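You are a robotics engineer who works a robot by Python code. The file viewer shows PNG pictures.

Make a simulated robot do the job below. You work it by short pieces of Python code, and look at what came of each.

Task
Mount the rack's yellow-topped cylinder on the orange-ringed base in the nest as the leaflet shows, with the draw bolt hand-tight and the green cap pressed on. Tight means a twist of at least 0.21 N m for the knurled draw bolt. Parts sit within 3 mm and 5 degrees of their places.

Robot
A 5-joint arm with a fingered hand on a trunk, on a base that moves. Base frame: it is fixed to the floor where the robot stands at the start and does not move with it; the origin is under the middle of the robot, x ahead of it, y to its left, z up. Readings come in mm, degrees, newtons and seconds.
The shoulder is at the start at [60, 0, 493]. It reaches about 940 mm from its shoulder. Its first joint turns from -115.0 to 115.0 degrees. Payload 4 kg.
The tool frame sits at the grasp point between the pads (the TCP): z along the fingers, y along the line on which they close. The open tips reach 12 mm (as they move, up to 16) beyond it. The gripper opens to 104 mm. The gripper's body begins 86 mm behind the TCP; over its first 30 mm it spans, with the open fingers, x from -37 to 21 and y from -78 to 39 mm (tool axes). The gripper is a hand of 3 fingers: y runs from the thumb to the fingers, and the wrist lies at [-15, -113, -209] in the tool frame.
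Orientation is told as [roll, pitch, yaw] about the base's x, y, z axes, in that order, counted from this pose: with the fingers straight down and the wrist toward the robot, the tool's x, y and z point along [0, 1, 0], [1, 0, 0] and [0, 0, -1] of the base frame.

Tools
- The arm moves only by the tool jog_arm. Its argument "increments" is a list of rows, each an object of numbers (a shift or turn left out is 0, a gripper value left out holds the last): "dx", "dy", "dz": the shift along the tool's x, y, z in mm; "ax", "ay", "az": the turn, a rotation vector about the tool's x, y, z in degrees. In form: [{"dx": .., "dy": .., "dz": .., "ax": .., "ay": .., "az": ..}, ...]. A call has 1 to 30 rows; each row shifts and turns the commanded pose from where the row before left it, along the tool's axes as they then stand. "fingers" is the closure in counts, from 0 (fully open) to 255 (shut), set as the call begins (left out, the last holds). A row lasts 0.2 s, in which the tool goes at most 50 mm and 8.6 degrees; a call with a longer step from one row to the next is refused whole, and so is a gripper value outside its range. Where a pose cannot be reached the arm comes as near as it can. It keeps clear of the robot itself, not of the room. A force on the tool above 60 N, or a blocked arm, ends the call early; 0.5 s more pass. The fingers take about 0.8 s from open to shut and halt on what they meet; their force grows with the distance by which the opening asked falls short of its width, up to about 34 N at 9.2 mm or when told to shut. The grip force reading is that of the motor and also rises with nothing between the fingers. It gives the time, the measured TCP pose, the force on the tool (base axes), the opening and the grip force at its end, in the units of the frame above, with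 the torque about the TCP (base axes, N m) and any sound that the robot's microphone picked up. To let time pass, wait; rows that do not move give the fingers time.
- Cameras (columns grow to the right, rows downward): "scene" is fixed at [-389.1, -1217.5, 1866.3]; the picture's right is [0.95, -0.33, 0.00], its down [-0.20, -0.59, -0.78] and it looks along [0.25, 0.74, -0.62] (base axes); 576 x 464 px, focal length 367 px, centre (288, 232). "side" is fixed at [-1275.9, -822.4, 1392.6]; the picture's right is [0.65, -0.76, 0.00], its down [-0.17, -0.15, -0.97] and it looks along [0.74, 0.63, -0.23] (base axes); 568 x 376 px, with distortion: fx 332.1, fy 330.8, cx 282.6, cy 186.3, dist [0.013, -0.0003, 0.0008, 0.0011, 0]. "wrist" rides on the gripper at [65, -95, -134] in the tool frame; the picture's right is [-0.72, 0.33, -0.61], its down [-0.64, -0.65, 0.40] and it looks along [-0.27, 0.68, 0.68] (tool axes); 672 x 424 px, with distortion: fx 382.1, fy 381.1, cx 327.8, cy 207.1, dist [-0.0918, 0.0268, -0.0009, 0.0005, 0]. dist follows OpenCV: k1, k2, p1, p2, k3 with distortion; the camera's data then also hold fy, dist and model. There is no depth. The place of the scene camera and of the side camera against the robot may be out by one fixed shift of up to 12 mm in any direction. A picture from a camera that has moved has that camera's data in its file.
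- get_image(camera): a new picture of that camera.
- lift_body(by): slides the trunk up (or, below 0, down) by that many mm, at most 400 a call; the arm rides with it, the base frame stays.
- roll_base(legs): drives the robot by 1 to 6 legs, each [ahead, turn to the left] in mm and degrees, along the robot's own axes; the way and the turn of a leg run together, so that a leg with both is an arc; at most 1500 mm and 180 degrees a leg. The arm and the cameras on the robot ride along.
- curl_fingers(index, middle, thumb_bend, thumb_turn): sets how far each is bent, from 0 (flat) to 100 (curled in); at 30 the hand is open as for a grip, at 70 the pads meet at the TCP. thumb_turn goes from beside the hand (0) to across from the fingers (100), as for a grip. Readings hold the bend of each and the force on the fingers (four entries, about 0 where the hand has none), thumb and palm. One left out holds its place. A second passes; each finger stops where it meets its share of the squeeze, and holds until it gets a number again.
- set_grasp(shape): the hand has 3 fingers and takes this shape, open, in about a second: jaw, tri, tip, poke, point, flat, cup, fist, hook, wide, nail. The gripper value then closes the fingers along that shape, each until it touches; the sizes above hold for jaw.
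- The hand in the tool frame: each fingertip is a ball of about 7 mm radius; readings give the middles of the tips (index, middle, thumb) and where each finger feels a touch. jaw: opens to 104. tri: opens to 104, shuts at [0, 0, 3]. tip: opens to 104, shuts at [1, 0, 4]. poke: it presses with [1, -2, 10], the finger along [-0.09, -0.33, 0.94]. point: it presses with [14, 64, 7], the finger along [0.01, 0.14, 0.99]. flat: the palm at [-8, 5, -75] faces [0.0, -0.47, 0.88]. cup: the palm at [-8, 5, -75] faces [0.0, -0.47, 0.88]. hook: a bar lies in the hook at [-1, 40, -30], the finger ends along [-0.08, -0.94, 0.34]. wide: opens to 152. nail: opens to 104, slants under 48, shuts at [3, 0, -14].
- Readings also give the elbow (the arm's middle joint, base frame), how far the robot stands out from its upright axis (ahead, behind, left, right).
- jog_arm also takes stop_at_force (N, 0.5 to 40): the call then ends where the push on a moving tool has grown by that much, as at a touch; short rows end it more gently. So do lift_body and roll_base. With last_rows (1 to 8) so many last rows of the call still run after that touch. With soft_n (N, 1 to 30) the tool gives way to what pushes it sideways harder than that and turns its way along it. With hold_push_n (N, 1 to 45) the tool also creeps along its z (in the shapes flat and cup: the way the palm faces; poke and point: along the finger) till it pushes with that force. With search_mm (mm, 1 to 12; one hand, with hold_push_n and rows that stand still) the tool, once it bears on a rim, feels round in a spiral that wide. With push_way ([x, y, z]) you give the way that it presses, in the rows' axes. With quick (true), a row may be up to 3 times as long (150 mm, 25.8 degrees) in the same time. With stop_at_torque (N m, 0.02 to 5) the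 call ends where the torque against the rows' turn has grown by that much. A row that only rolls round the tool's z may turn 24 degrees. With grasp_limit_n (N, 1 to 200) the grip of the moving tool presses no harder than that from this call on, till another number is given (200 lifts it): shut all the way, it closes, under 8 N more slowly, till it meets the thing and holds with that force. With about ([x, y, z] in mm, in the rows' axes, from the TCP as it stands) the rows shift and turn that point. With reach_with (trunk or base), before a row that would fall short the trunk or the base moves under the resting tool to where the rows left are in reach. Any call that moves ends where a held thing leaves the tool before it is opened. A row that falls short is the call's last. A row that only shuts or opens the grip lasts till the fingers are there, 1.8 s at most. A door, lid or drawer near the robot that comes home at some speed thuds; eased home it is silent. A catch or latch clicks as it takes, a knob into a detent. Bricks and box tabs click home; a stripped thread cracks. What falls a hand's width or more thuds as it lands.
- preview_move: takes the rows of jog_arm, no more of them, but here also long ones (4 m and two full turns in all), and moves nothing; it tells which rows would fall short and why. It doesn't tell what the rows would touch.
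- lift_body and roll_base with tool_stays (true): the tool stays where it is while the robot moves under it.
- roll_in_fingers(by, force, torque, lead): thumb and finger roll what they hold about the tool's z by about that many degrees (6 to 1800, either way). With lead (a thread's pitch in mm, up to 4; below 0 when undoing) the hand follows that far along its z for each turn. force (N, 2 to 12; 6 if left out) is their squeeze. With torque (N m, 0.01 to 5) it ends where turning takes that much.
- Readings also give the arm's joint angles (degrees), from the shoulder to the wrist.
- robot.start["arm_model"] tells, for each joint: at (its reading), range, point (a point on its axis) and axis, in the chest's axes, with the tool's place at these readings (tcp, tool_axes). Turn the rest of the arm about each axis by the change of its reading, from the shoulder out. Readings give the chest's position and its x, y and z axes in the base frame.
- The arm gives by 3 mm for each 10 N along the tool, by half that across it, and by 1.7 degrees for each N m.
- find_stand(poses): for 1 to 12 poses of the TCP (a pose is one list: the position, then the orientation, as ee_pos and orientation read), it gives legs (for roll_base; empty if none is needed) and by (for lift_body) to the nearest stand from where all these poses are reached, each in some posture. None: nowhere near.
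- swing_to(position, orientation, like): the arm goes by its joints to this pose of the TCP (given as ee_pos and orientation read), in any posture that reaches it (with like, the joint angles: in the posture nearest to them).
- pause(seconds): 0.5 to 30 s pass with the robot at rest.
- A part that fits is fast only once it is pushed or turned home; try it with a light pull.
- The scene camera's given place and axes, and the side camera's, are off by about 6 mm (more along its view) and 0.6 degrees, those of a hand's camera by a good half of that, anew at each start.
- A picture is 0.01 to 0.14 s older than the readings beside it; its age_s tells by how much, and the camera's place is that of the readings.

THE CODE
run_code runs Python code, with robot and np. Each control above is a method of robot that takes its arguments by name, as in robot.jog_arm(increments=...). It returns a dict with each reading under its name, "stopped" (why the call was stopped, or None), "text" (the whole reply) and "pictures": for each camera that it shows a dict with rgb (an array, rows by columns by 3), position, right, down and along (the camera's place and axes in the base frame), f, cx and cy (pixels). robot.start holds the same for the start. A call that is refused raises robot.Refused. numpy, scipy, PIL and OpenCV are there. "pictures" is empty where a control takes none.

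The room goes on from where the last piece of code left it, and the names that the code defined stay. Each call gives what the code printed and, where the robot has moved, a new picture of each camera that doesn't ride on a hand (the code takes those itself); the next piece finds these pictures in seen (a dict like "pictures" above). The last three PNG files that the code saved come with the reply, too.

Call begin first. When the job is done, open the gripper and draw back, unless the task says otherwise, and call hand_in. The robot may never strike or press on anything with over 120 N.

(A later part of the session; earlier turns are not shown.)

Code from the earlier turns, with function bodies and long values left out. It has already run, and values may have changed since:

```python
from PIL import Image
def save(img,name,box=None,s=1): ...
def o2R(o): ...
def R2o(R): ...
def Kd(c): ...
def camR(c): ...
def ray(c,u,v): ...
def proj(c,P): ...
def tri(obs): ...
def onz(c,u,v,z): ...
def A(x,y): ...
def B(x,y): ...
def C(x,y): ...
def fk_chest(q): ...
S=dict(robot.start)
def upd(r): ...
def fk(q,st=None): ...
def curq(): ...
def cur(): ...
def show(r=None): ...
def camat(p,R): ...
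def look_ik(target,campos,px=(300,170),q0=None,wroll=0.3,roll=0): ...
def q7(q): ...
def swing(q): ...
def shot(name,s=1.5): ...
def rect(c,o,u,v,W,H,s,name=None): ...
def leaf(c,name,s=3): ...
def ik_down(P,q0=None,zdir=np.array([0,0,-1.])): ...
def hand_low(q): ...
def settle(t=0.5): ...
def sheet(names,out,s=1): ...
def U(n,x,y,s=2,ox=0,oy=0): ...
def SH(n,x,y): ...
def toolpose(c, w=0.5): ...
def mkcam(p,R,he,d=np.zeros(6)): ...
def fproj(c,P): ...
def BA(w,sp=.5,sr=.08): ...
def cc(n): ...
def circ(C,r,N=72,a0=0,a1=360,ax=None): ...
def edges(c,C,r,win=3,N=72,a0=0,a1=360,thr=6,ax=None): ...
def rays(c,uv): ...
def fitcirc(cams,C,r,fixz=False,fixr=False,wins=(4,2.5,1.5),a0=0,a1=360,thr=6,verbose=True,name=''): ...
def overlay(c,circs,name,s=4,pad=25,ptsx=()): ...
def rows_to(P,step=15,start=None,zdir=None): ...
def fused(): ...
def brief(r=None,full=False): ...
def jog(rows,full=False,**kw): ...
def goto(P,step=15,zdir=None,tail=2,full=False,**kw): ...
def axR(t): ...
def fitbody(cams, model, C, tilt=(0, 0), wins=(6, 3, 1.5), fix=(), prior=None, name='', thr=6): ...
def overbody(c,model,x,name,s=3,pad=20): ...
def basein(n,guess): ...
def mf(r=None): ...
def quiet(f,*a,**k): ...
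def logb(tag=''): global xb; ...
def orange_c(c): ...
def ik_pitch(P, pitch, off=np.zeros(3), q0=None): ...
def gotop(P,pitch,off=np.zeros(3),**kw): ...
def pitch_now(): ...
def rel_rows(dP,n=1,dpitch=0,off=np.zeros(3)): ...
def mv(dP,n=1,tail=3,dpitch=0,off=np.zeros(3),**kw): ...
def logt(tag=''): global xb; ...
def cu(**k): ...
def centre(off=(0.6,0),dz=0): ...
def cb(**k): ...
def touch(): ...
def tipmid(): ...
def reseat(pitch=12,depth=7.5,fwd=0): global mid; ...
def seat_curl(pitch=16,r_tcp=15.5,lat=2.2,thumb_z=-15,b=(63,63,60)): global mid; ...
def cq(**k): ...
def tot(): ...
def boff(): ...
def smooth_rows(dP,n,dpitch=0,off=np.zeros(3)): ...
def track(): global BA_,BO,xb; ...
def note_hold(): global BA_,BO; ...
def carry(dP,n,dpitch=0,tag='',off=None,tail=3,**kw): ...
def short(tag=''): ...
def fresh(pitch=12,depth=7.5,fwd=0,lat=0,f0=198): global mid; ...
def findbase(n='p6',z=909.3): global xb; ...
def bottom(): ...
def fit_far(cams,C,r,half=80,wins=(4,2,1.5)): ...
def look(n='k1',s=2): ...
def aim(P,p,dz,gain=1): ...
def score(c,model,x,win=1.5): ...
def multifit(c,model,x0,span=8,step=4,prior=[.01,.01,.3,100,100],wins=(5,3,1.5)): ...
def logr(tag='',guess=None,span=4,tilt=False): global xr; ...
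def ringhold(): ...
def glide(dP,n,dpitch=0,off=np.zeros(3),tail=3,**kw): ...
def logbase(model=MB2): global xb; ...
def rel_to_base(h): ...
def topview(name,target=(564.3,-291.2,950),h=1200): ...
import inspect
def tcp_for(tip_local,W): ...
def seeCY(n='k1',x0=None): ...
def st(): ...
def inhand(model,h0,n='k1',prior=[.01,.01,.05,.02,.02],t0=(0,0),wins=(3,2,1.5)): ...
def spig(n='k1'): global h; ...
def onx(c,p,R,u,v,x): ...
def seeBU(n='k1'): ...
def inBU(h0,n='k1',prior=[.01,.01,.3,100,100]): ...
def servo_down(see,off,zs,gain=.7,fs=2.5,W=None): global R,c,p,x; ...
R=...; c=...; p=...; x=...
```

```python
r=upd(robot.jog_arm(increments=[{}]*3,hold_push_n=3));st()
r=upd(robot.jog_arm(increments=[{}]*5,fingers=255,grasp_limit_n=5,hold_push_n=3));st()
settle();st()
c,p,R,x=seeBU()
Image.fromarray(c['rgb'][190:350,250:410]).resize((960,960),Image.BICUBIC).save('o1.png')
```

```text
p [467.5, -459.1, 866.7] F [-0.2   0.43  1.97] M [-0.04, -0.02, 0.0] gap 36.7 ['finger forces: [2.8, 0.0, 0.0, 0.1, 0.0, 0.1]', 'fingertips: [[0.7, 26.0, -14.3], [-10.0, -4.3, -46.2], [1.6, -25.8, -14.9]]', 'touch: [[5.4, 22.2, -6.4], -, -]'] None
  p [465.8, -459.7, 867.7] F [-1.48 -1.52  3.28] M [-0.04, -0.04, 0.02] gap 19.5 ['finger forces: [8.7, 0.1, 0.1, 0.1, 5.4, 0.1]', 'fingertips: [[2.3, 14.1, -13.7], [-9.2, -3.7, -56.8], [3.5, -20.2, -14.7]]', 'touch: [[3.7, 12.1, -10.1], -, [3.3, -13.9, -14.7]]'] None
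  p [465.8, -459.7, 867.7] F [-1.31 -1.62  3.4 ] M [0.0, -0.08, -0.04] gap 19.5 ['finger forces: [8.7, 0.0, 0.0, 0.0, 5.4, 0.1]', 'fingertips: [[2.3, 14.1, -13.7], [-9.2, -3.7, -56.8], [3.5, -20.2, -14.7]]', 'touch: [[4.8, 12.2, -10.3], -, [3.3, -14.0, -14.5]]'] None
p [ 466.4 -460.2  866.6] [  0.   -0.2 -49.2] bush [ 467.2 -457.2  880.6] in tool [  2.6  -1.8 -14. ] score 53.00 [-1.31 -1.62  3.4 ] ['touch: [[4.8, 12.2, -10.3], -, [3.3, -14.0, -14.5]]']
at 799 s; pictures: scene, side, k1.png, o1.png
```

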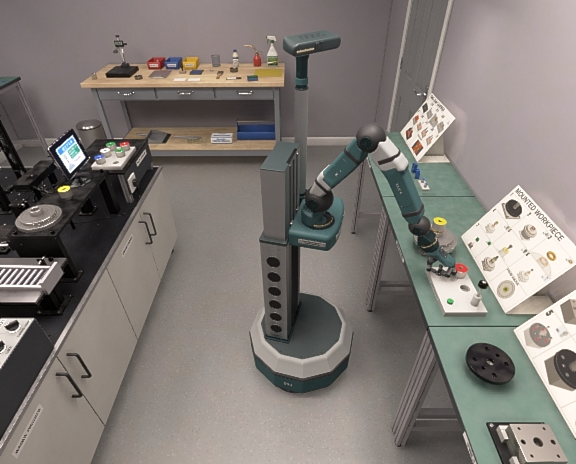

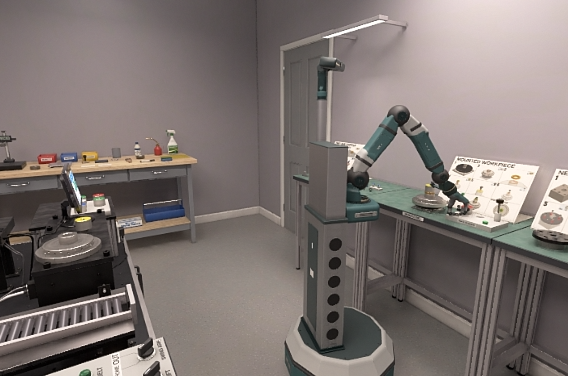

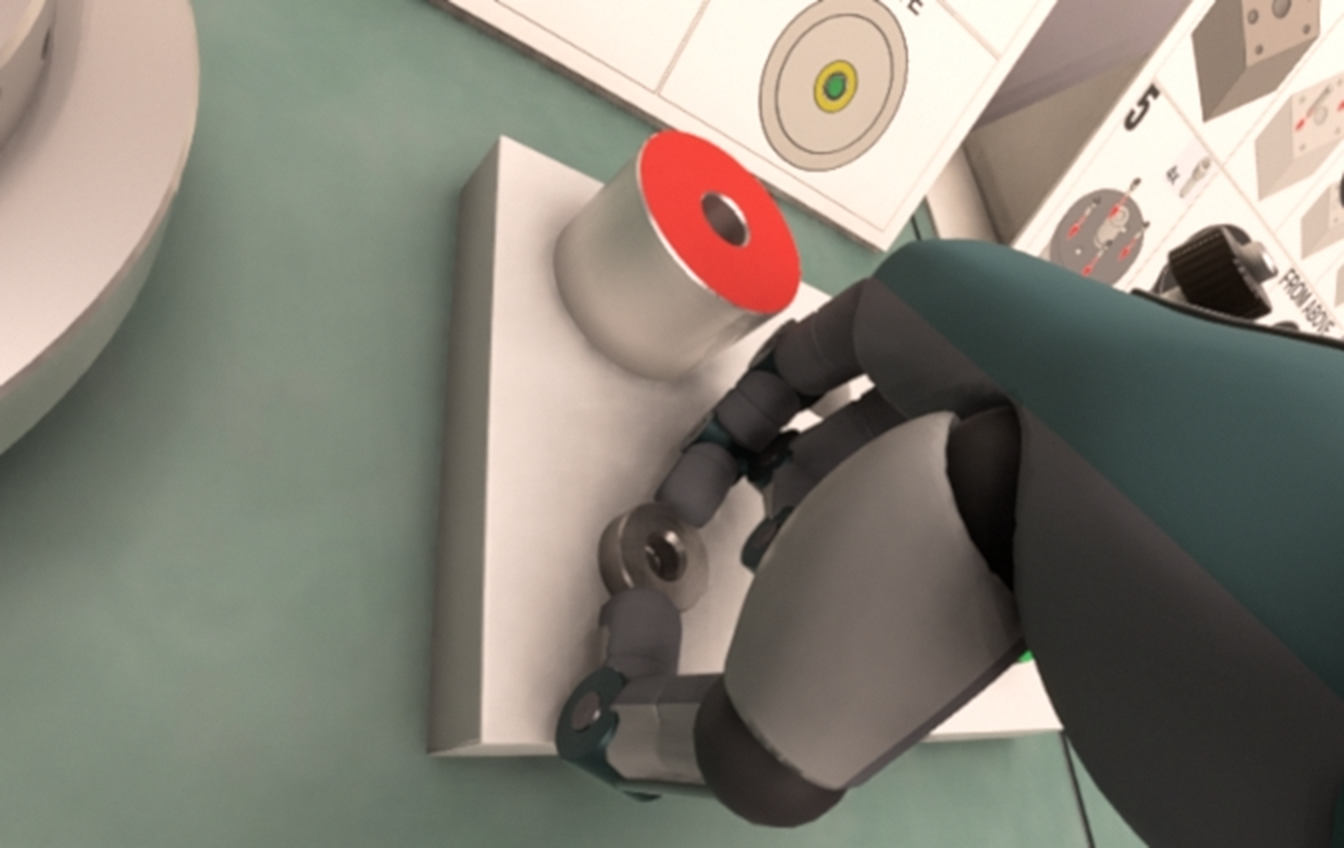

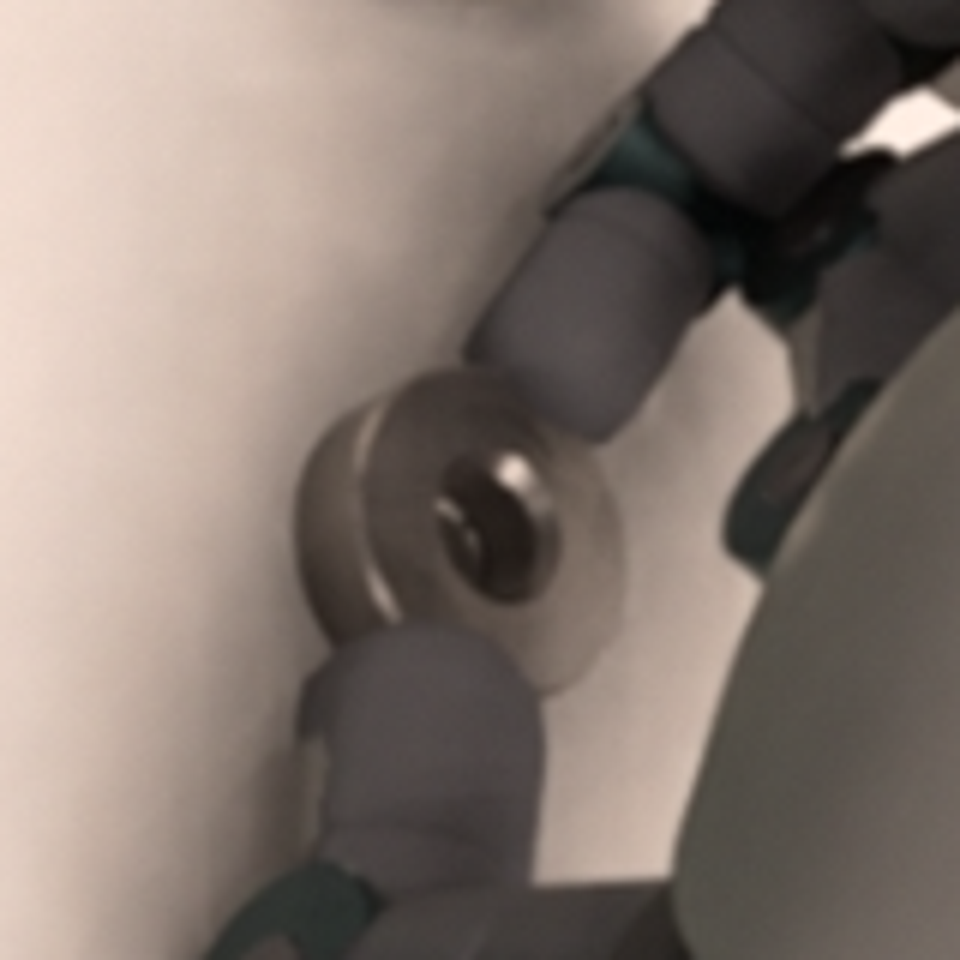

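```python
hb=np.array([2.6,-1.8,-14.])
def inBU(h0,n='k1',prior=[.01,.01,100,100,100]):
    c,(p,R)=look(n)
    s,x=multifit(c,[(0,5.38),(0,11.6)],np.r_[p+R@h0,0,0],span=2,step=2,prior=prior,wins=(2,1.5,1))
    uv=fproj(c,x[:3])[0]
    print('p',p.round(1),'bush',x[:3].round(1),'in tool',((x[:3]-p)@R).round(1),'uv',uv.round(1),'score %.2f'%s)
    return c,p,R,x
c,p,R,x=inBU(hb)
for d in (2,2,2,2):
    glide([0,0,d],2);st();c,p,R,x=inBU(hb)
    if S['stopped'] or S['finger_gap']<16: break
settle(2);st();c,p,R,x=inBU(hb)
Image.fromarray(c['rgb'][190:350,250:410]).resize((960,960),Image.BICUBIC).save('o1.png')
```

```text
p [ 466.4 -460.2  866.6] bush [ 467.2 -457.2  880.6] in tool [  2.6  -1.7 -14. ] uv [333.  277.3] score 91.00
  p [467.8, -460.8, 868.1] F [-0.79 -0.69 -0.11] M [0.0, 0.02, 0.01] gap 18.6 ['finger forces: [4.6, 0.0, 0.0, 0.0, 4.5, 0.1]', 'fingertips: [[2.3, 14.1, -13.7], [-9.5, -3.3, -56.8], [3.5, -20.2, -14.7]]', 'touch: [[1.8, 9.1, -11.9], -, [2.6, -13.8, -13.9]]'] None
p [ 466.8 -459.   867.9] bush [ 467.7 -455.6  881.9] in tool [  2.9  -2.  -14. ] uv [332.3 277.3] score 82.00
  p [465.9, -459.9, 870.9] F [ 0.1  -0.2  -0.16] M [0.01, -0.01, 0.01] gap 18.2 ['finger forces: [4.4, 0.0, 0.0, 0.0, 4.3, 0.0]', 'fingertips: [[2.9, 13.7, -12.7], [-9.5, -3.3, -56.8], [1.5, -19.8, -15.4]]', 'touch: [[3.5, 9.1, -11.4], -, [2.7, -13.7, -12.6]]'] None
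p [ 466.1 -459.2  870.5] bush [ 466.6 -454.7  884.5] in tool [  3.3  -3.  -14. ] uv [330.8 278.6] score 62.00
  p [465.8, -459.4, 872.8] F [-0.65  0.04  0.8 ] M [0.0, 0.03, 0.01] gap 15.8 ['finger forces: [6.5, 0.0, 0.1, 0.1, 8.1, 0.0]', 'fingertips: [[2.9, 13.7, -12.7], [-9.5, -3.3, -56.8], [2.1, -19.6, -14.1]]', 'touch: [[2.6, 8.9, -8.1], -, [1.8, -14.3, -7.6]]'] None
p [ 465.9 -459.4  872.5] bush [ 466.6 -458.5  886.5] in tool [  1.1  -0.1 -14. ] uv [336.7 276.4] score 28.00
  p [465.9, -459.3, 872.8] F [-1.    0.13  1.46] M [0.03, 0.01, -0.01] gap 15.7 ['finger forces: [6.6, 0.0, 0.0, 0.1, 8.1, 0.0]', 'fingertips: [[2.9, 13.7, -12.7], [-9.5, -3.3, -56.8], [2.1, -19.6, -14.1]]', 'touch: [[2.5, 8.8, -8.5], -, [2.3, -13.9, -8.0]]'] None
p [ 466.  -459.3  872.5] bush [ 465.9 -453.8  886.5] in tool [  3.5  -4.2 -14. ] uv [329.5 280.6] score 30.00
at 804 s; pictures: scene, side, k1.png, o1.png
```

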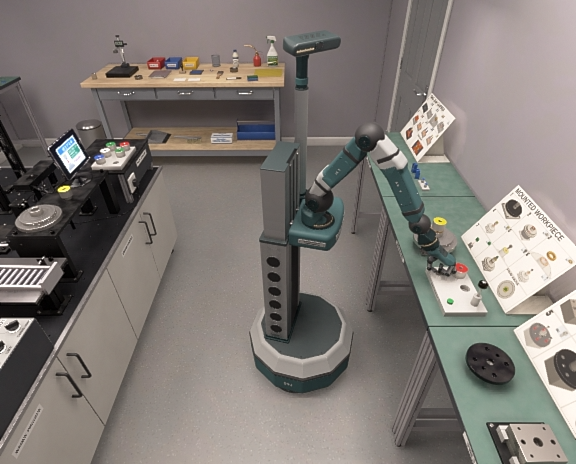

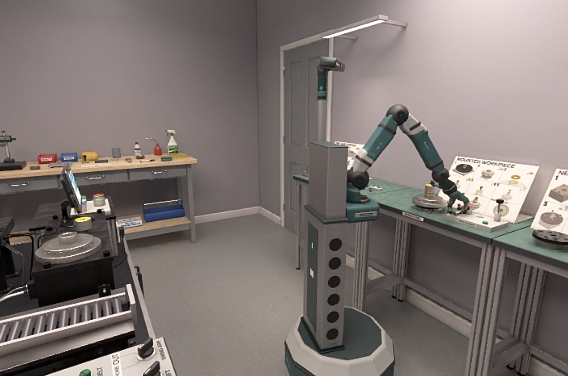

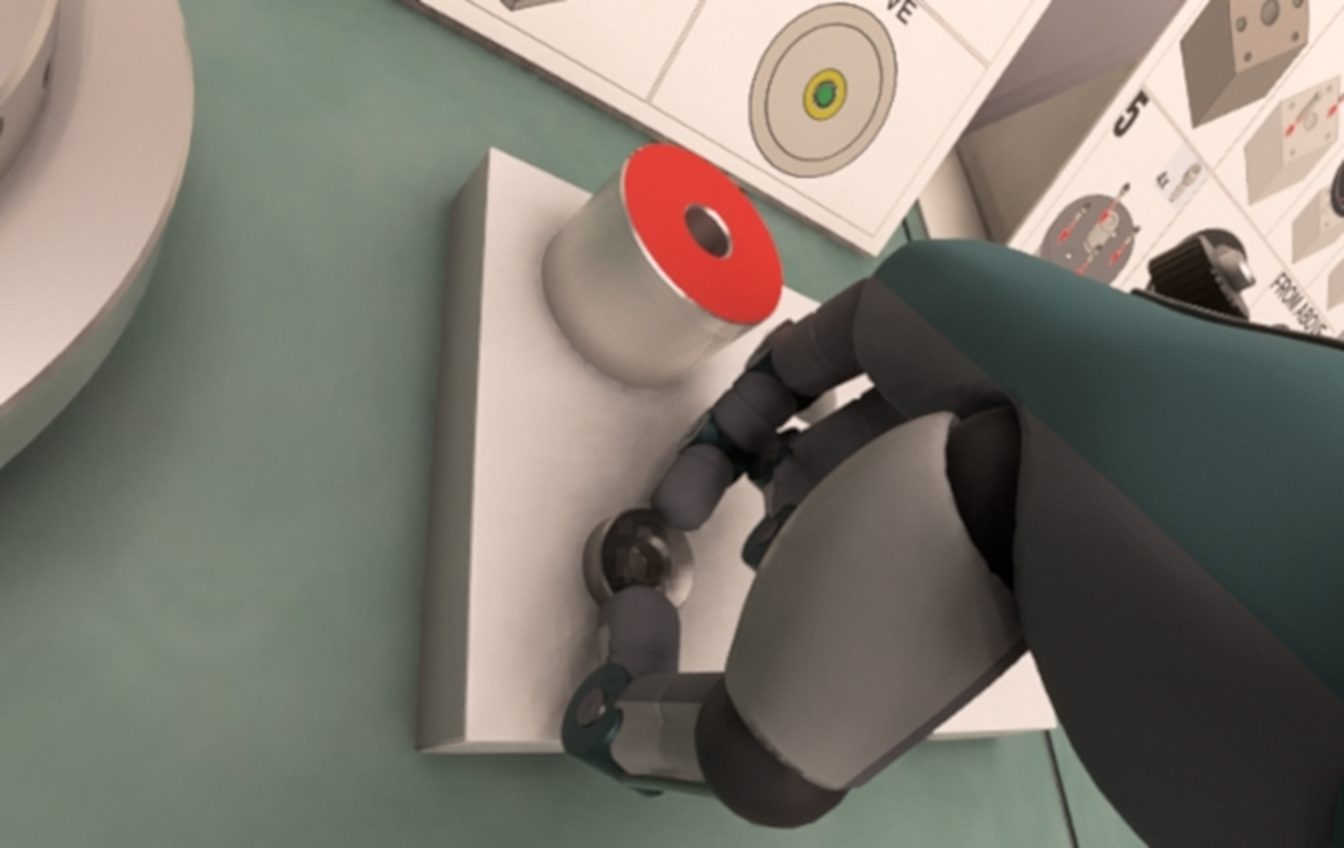

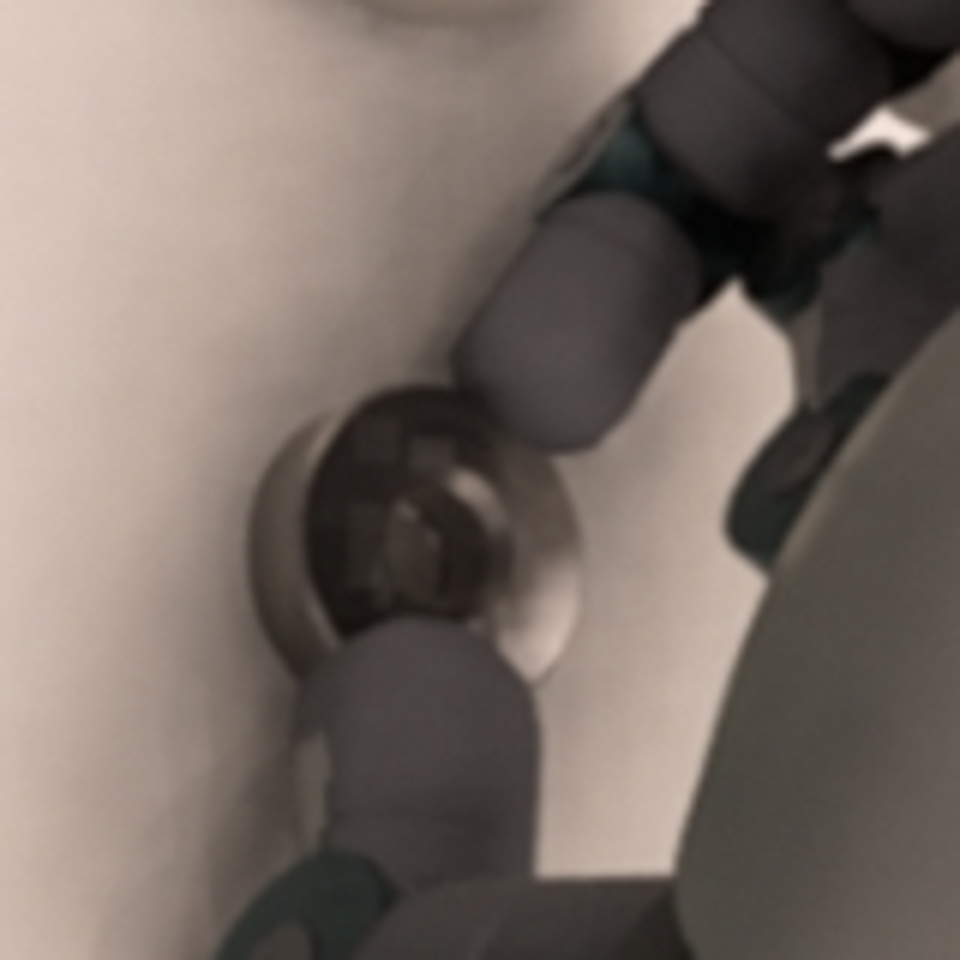

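```python
mv([0,0,0],tail=4,fingers=170);st()
c,p,R,x=seeBU()
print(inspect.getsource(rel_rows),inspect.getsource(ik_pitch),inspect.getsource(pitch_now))
print(pitch_now())
Image.fromarray(c['rgb'][190:350,250:410]).resize((960,960),Image.BICUBIC).save('o1.png')
```

```text
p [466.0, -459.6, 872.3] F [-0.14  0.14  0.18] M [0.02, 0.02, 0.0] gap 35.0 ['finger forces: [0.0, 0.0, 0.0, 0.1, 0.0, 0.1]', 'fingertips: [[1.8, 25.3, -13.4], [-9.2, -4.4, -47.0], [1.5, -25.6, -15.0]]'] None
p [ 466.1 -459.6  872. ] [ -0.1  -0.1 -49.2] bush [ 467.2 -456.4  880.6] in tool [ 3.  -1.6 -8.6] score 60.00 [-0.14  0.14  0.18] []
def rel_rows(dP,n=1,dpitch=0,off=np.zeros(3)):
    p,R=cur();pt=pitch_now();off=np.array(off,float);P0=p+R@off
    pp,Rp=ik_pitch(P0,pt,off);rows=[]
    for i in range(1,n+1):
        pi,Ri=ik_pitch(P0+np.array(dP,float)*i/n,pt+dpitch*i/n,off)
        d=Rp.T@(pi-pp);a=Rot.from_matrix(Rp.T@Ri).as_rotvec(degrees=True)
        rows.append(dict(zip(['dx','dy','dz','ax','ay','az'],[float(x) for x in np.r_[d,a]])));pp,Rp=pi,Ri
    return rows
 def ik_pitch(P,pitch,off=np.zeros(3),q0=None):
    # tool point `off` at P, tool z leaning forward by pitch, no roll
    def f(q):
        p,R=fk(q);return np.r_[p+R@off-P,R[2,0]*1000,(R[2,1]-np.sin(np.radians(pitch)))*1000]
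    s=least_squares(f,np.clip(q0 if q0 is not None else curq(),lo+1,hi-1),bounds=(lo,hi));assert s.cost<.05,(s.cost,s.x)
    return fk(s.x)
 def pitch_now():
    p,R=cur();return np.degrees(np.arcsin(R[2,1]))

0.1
at 806 s; pictures: scene, side, k1.png, o1.png
```

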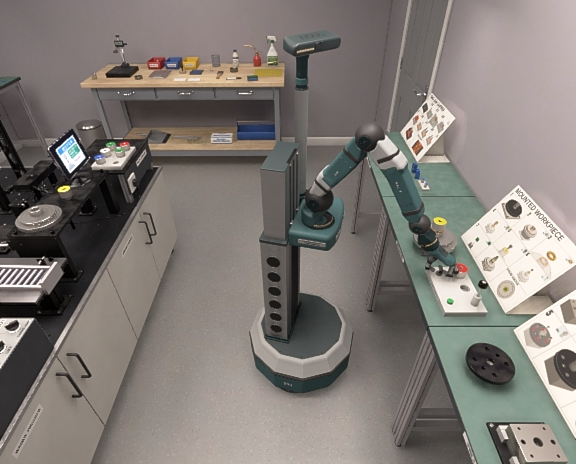

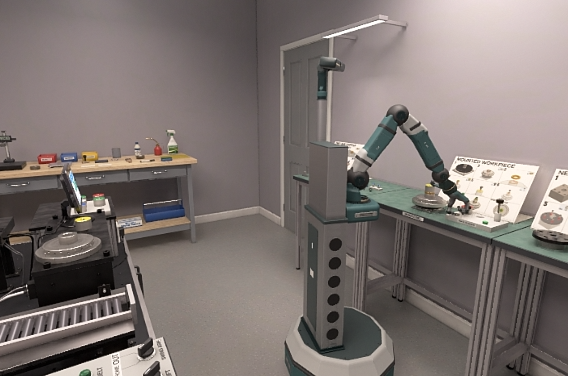

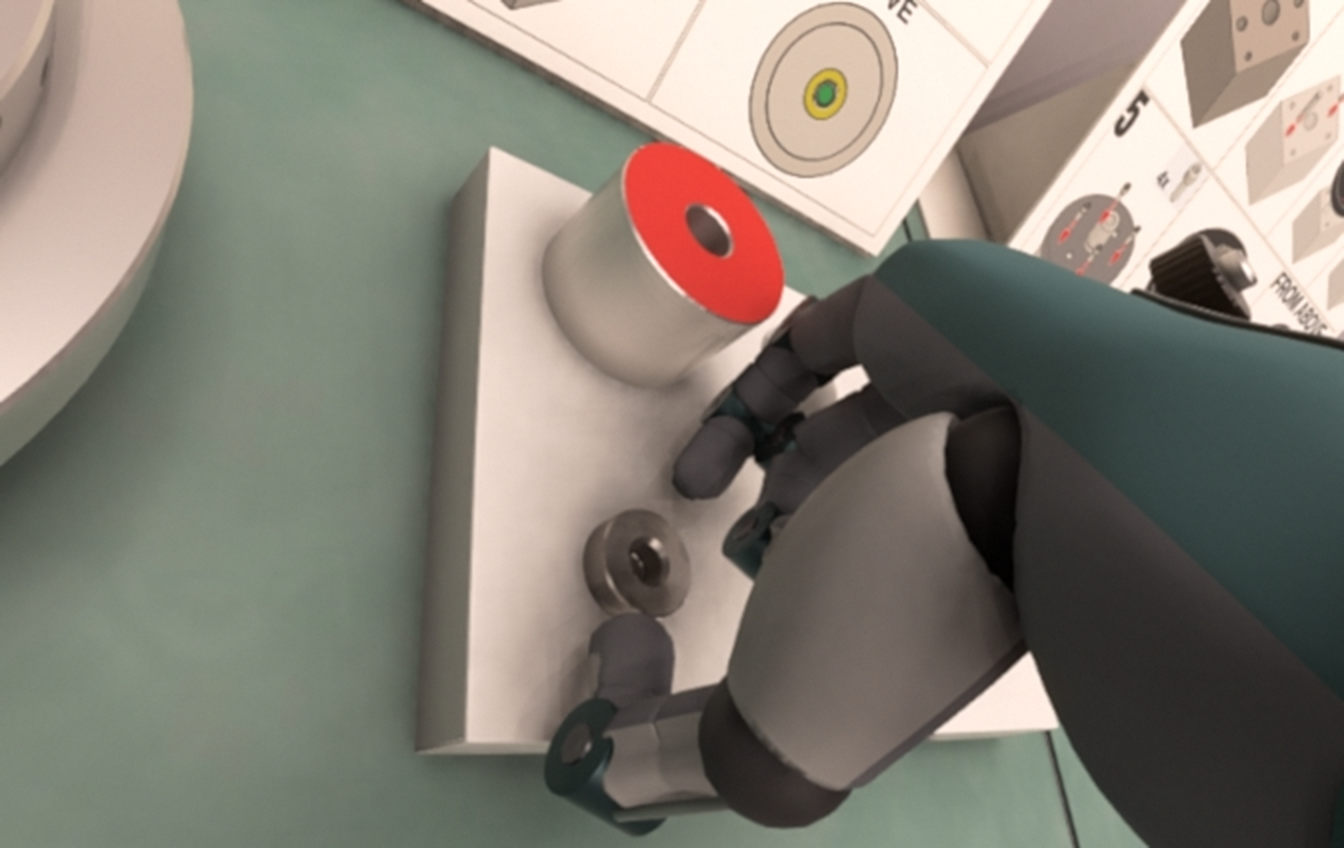

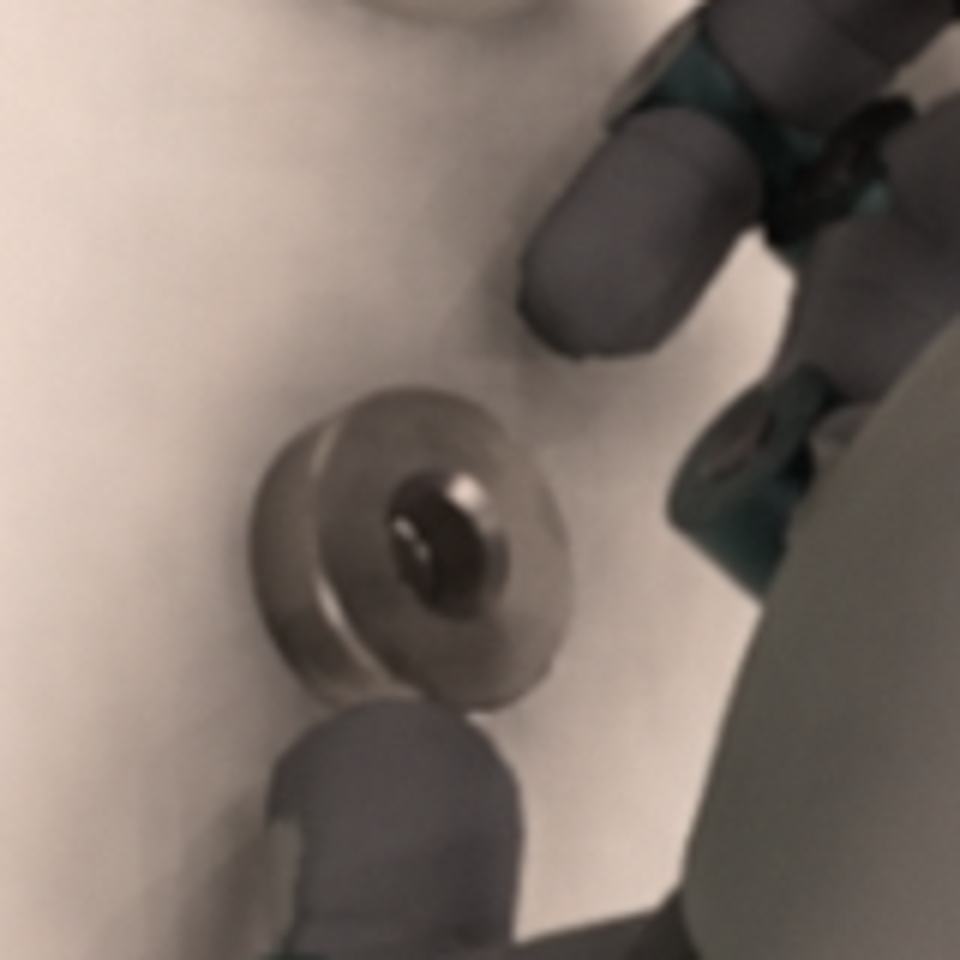

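```python
glide([0,0,0],2,dpitch=2.5,off=[2,0,-10]);settle()
c,p,R,x=seeBU()
for i in range(10):
    tg=x[:3]-R@np.array([2.5,-.5,((x[:3]-p)@R)[2]]);e=tg[:2]-p[:2]
    mv(np.r_[np.clip(e*.4,-.6,.6),-1.3],n=1,stop_at_force=2);settle()
    c,p,R,x=seeBU()
    if mf()[2]>1.0 or touch(): break
r=upd(robot.jog_arm(increments=[{}]*5,hold_push_n=6));st()
c,p,R,x=seeBU()
Image.fromarray(c['rgb'][190:350,250:410]).resize((960,960),Image.BICUBIC).save('o1.png')
```

```text
p [ 467.  -460.7  872.3] [ -0.1  -2.9 -49.1] bush [ 467.4 -457.   880.6] in tool [ 2.7 -2.1 -8.4] score 54.00 [ 0.07 -0.19 -0.09] []
p [ 467.1 -459.7  871.4] [ -0.1  -2.8 -49.2] bush [ 467.6 -456.8  880.6] in tool [ 2.2 -1.4 -9.3] score 49.00 [ 0.14 -0.05 -0.3 ] []
p [ 465.9 -460.2  869.1] [ -0.1  -2.9 -49.2] bush [ 467.1 -456.5  880.6] in tool [  3.4  -1.5 -11.6] score 53.00 [ 0.1   0.12 -0.1 ] []
p [ 466.7 -459.3  868.4] [ -0.1  -2.9 -49.1] bush [ 467.8 -456.7  880.6] in tool [  2.5  -0.6 -12.2] score 47.00 [ 0.4  -0.05 -0.31] []
p [ 466.8 -459.3  868.1] [ -0.1  -2.9 -49.1] bush [ 468.  -456.9  880.6] in tool [  2.4  -0.4 -12.5] score 40.00 [-0.29  0.21  0.7 ] ['touch: [-, -, [0.0, -26.4, -7.6]]']
  p [466.3, -460.2, 868.2] F [-0.85  0.22  5.16] M [0.12, 0.1, 0.04] gap 35.0 ['finger forces: [0.1, 0.0, 0.1, 0.0, 6.2, 0.0]', 'fingertips: [[1.8, 25.3, -13.4], [-9.2, -4.4, -47.0], [0.7, -25.0, -15.3]]', 'touch: [-, -, [-2.6, -26.2, -8.5]]'] None
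p [ 466.6 -459.7  867.9] [ -0.2  -2.8 -49.1] bush [ 467.7 -457.5  880.6] in tool [  2.3  -0.4 -12.8] score 46.00 [-0.85  0.22  5.16] ['touch: [-, -, [-2.6, -26.2, -8.5]]']
at 815 s; pictures: scene, side, k1.png, o1.png
```

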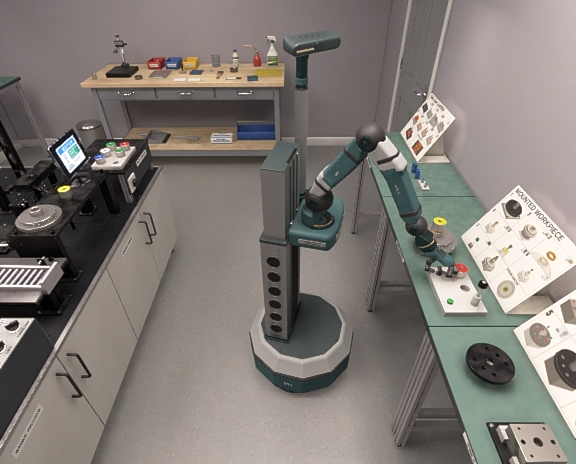

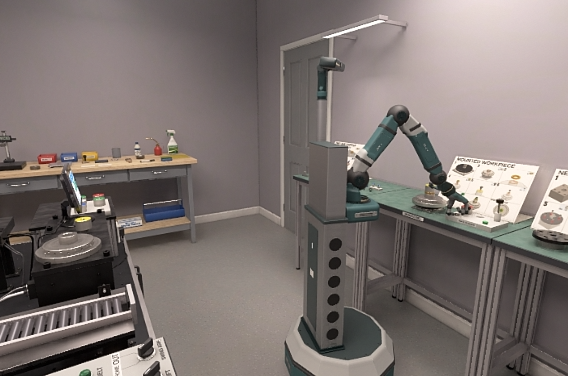

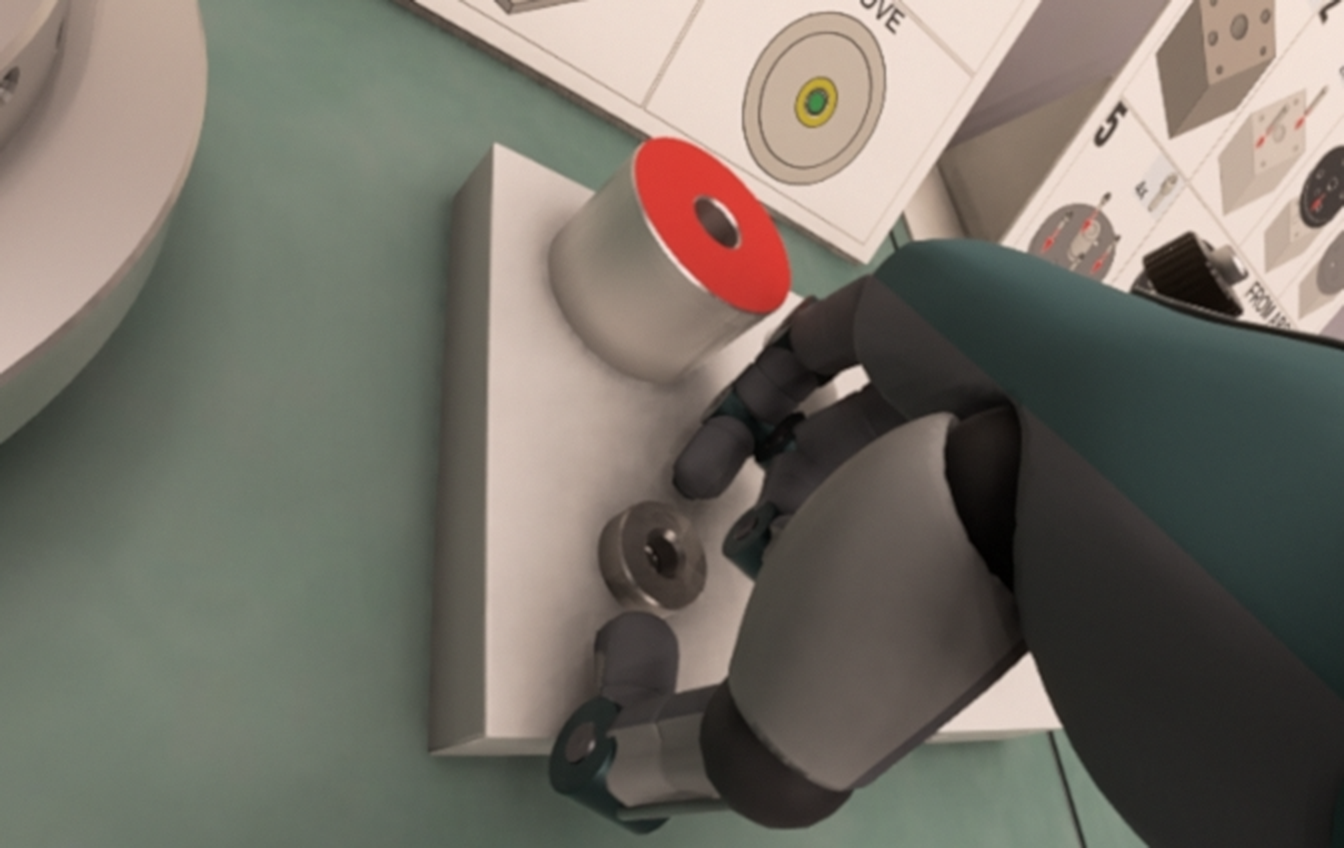

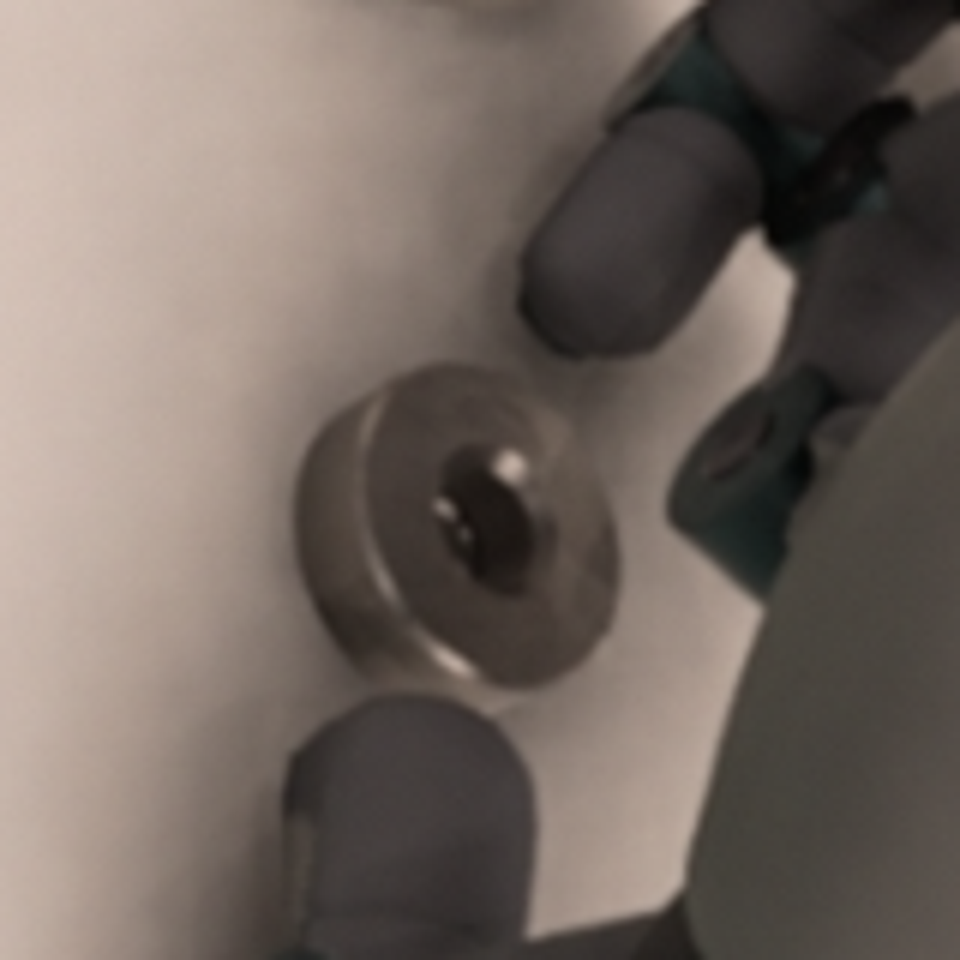

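```python
glide([0,0,0],1,dpitch=-0.9,off=[2,-25,-8]);st();print(pitch_now())
r=upd(robot.jog_arm(increments=[{}]*3,hold_push_n=6));st()
r=upd(robot.jog_arm(increments=[{}]*5,fingers=255,grasp_limit_n=5,hold_push_n=6));st()
r=upd(robot.jog_arm(increments=[{}]*5,hold_push_n=6));st();print(pitch_now())
hb=np.array([2.6,-1.8,-14.]);c,p,R,x=inBU(hb)
Image.fromarray(c['rgb'][190:350,250:410]).resize((960,960),Image.BICUBIC).save('o1.png')
```

```text
p [466.7, -460.7, 868.2] F [-0.88 -0.9   5.96] M [0.13, 0.11, 0.02] gap 35.1 ['finger forces: [0.0, 0.0, 0.0, 0.0, 6.1, 0.0]', 'fingertips: [[1.8, 25.3, -13.4], [-9.2, -4.4, -47.0], [1.1, -25.9, -15.2]]', 'touch: [-, -, [-1.1, -27.5, -6.7]]'] None
1.7999999999999998
  p [466.8, -460.6, 868.2] F [-1.64 -1.61  5.82] M [0.12, 0.1, 0.06] gap 34.9 ['finger forces: [0.0, 0.0, 0.0, 0.1, 5.9, 0.1]', 'fingertips: [[1.8, 25.3, -13.4], [-9.2, -4.4, -47.0], [1.1, -25.9, -15.2]]', 'touch: [-, -, [-0.8, -27.5, -7.3]]'] None
  p [466.3, -460.2, 867.8] F [-1.41  0.7   6.02] M [0.06, 0.04, 0.01] gap 18.0 ['finger forces: [9.1, 0.0, 0.1, 0.1, 11.1, 0.0]', 'fingertips: [[3.3, 15.3, -13.5], [-9.3, -4.6, -54.6], [1.7, -18.1, -15.3]]', 'touch: [[2.7, 10.7, -10.8], -, [0.9, -15.0, -10.7]]'] None
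  p [466.5, -460.1, 867.8] F [-1.7  -0.17  6.21] M [0.07, -0.01, 0.02] gap 17.9 ['finger forces: [9.5, 0.2, 0.0, 0.0, 10.5, 0.1]', 'fingertips: [[3.3, 15.3, -13.5], [-9.2, -2.6, -57.4], [1.7, -18.1, -15.3]]', 'touch: [[2.5, 11.2, -10.3], -, [0.3, -13.8, -11.5]]'] None
2.1
p [ 466.8 -458.9  867.8] bush [ 468.8 -456.6  881.7] in tool [  3.    0.  -13.9] uv [333.6 273.6] score 93.00
at 820 s; pictures: scene, side, k1.png, o1.png
```

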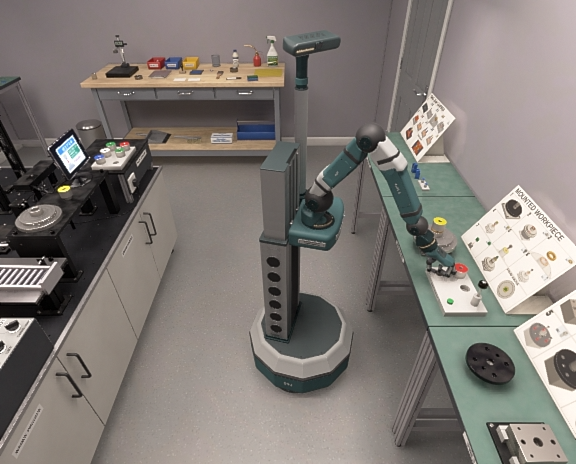

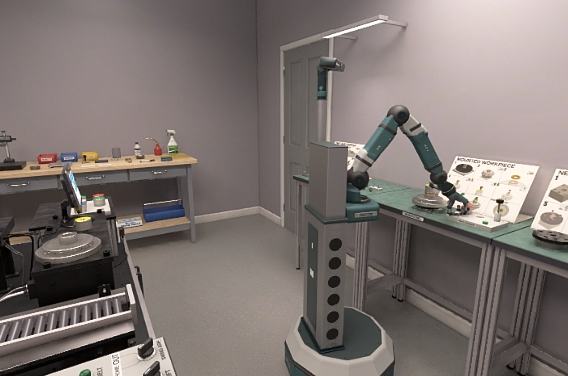

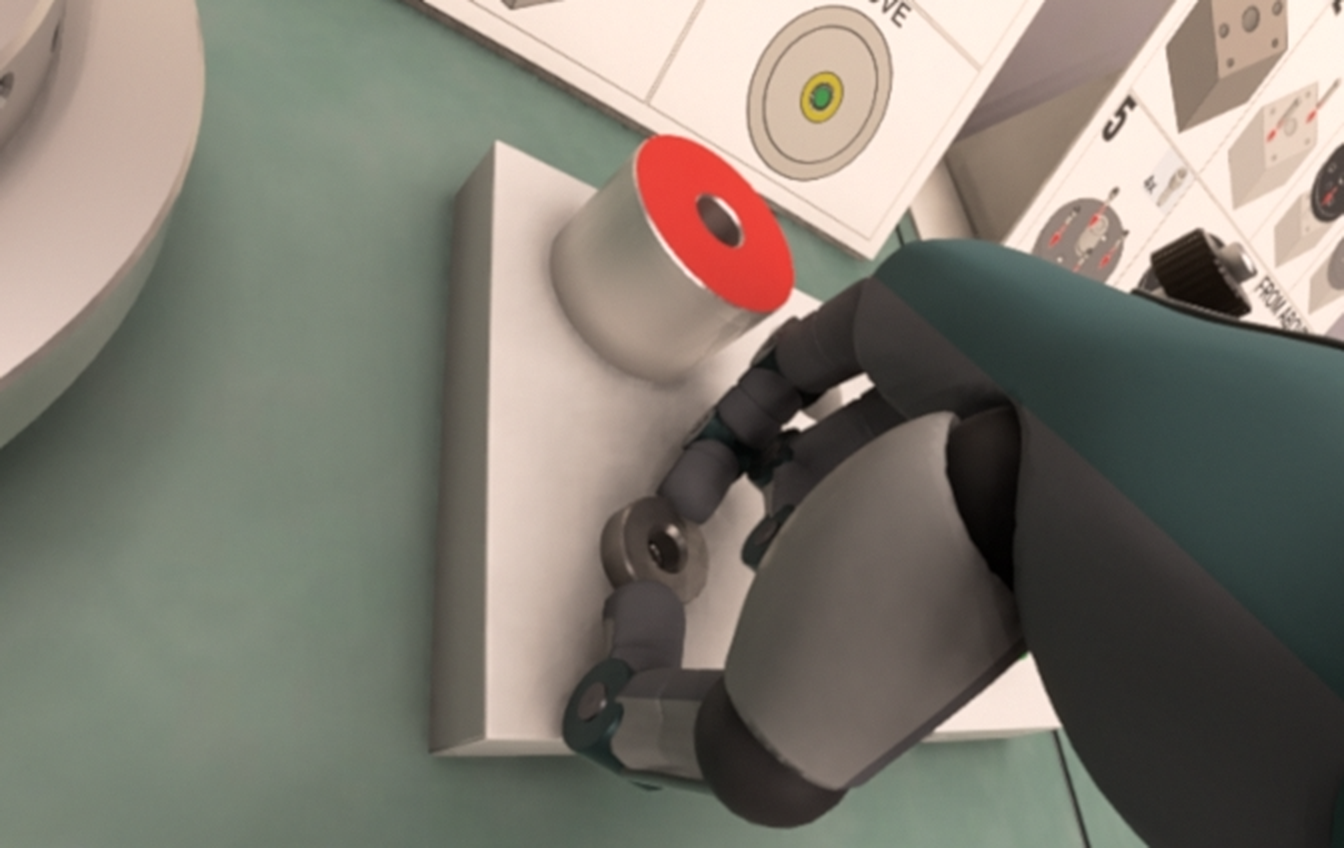

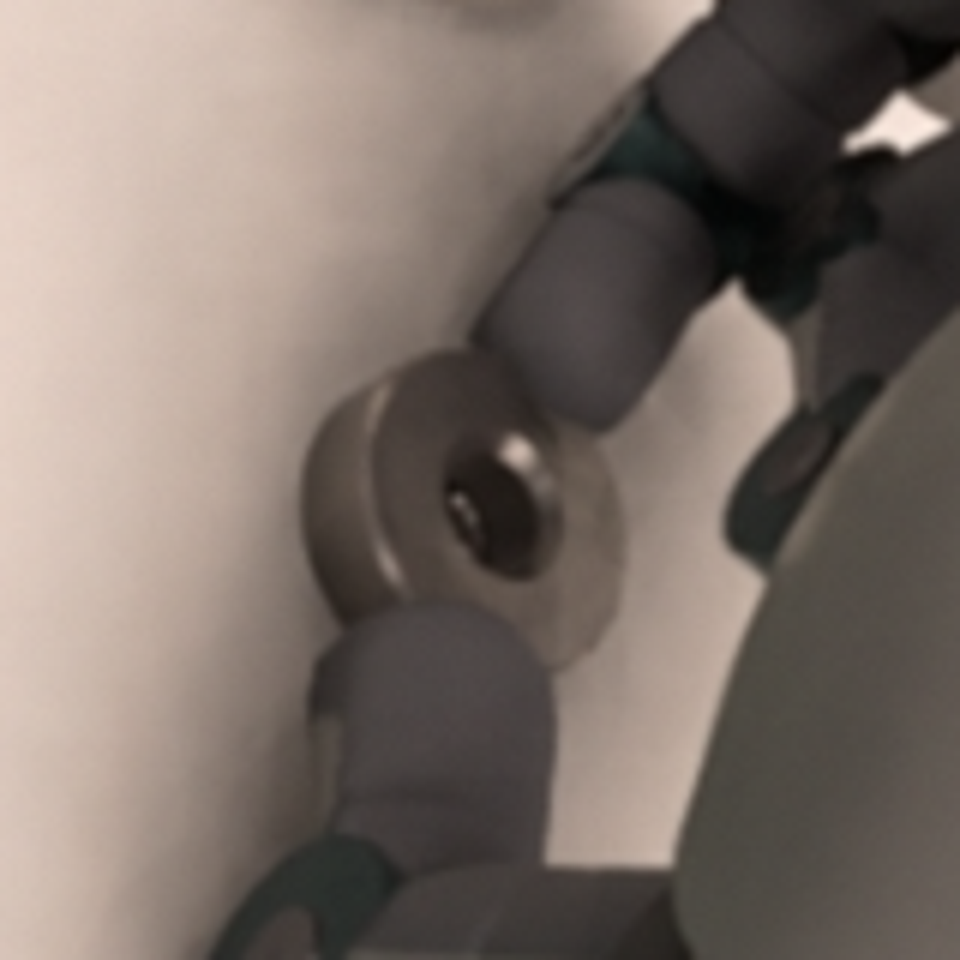

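```python
glide([0,0,7.5],3);st();c,p,R,x=inBU(hb)
for i in range(3):
    settle(2);st();c,p,R,x=inBU(hb)
Image.fromarray(c['rgb'][190:350,250:410]).resize((960,960),Image.BICUBIC).save('o1.png')
```

```text
p [466.5, -459.7, 872.8] F [ 0.2   0.17 -0.2 ] M [0.01, 0.03, -0.01] gap 17.5 ['finger forces: [5.3, 0.0, 0.1, 0.0, 5.2, 0.0]', 'fingertips: [[3.3, 15.3, -13.5], [-9.2, -2.6, -57.4], [1.7, -18.1, -15.3]]', 'touch: [[3.1, 10.7, -13.1], -, [1.9, -12.2, -13.2]]'] None
p [ 466.8 -459.1  872.4] bush [ 468.6 -456.   886.3] in tool [  3.4  -0.7 -14. ] uv [332.3 274.2] score 90.00
  p [466.5, -459.7, 872.8] F [ 0.15  0.07 -0.36] M [0.01, 0.0, 0.0] gap 17.5 ['finger forces: [5.4, 0.0, 0.0, 0.1, 5.4, 0.0]', 'fingertips: [[3.3, 15.3, -13.5], [-9.2, -2.6, -57.4], [1.7, -18.1, -15.3]]', 'touch: [[3.3, 11.1, -13.4], -, [2.2, -11.5, -13.0]]'] None
p [ 466.8 -459.1  872.3] bush [ 468.6 -456.   886.2] in tool [  3.4  -0.7 -14. ] uv [332.3 274.2] score 92.00
  p [466.5, -459.7, 872.8] F [-0.03  0.02 -0.34] M [0.0, 0.0, 0.03] gap 17.5 ['finger forces: [5.4, 0.1, 0.0, 0.1, 5.3, 0.0]', 'fingertips: [[3.3, 15.3, -13.5], [-9.2, -2.6, -57.4], [1.7, -18.1, -15.3]]', 'touch: [[3.0, 10.5, -12.8], -, [2.4, -11.9, -13.1]]'] None
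p [ 466.8 -459.1  872.3] bush [ 468.6 -456.   886.2] in tool [  3.4  -0.7 -14. ] uv [332.3 274.3] score 89.00
  p [466.5, -459.7, 872.8] F [-0.03  0.25 -0.47] M [0.04, -0.02, 0.0] gap 17.5 ['finger forces: [5.5, 0.0, 0.0, 0.0, 5.3, 0.1]', 'fingertips: [[3.3, 15.3, -13.5], [-9.2, -2.6, -57.4], [1.7, -18.1, -15.3]]', 'touch: [[3.6, 11.3, -13.2], -, [2.4, -11.1, -13.5]]'] None
p [ 466.8 -459.1  872.3] bush [ 468.6 -456.   886.3] in tool [  3.4  -0.7 -14. ] uv [332.3 274.3] score 90.00
at 827 s; pictures: scene, side, k1.png, o1.png
```

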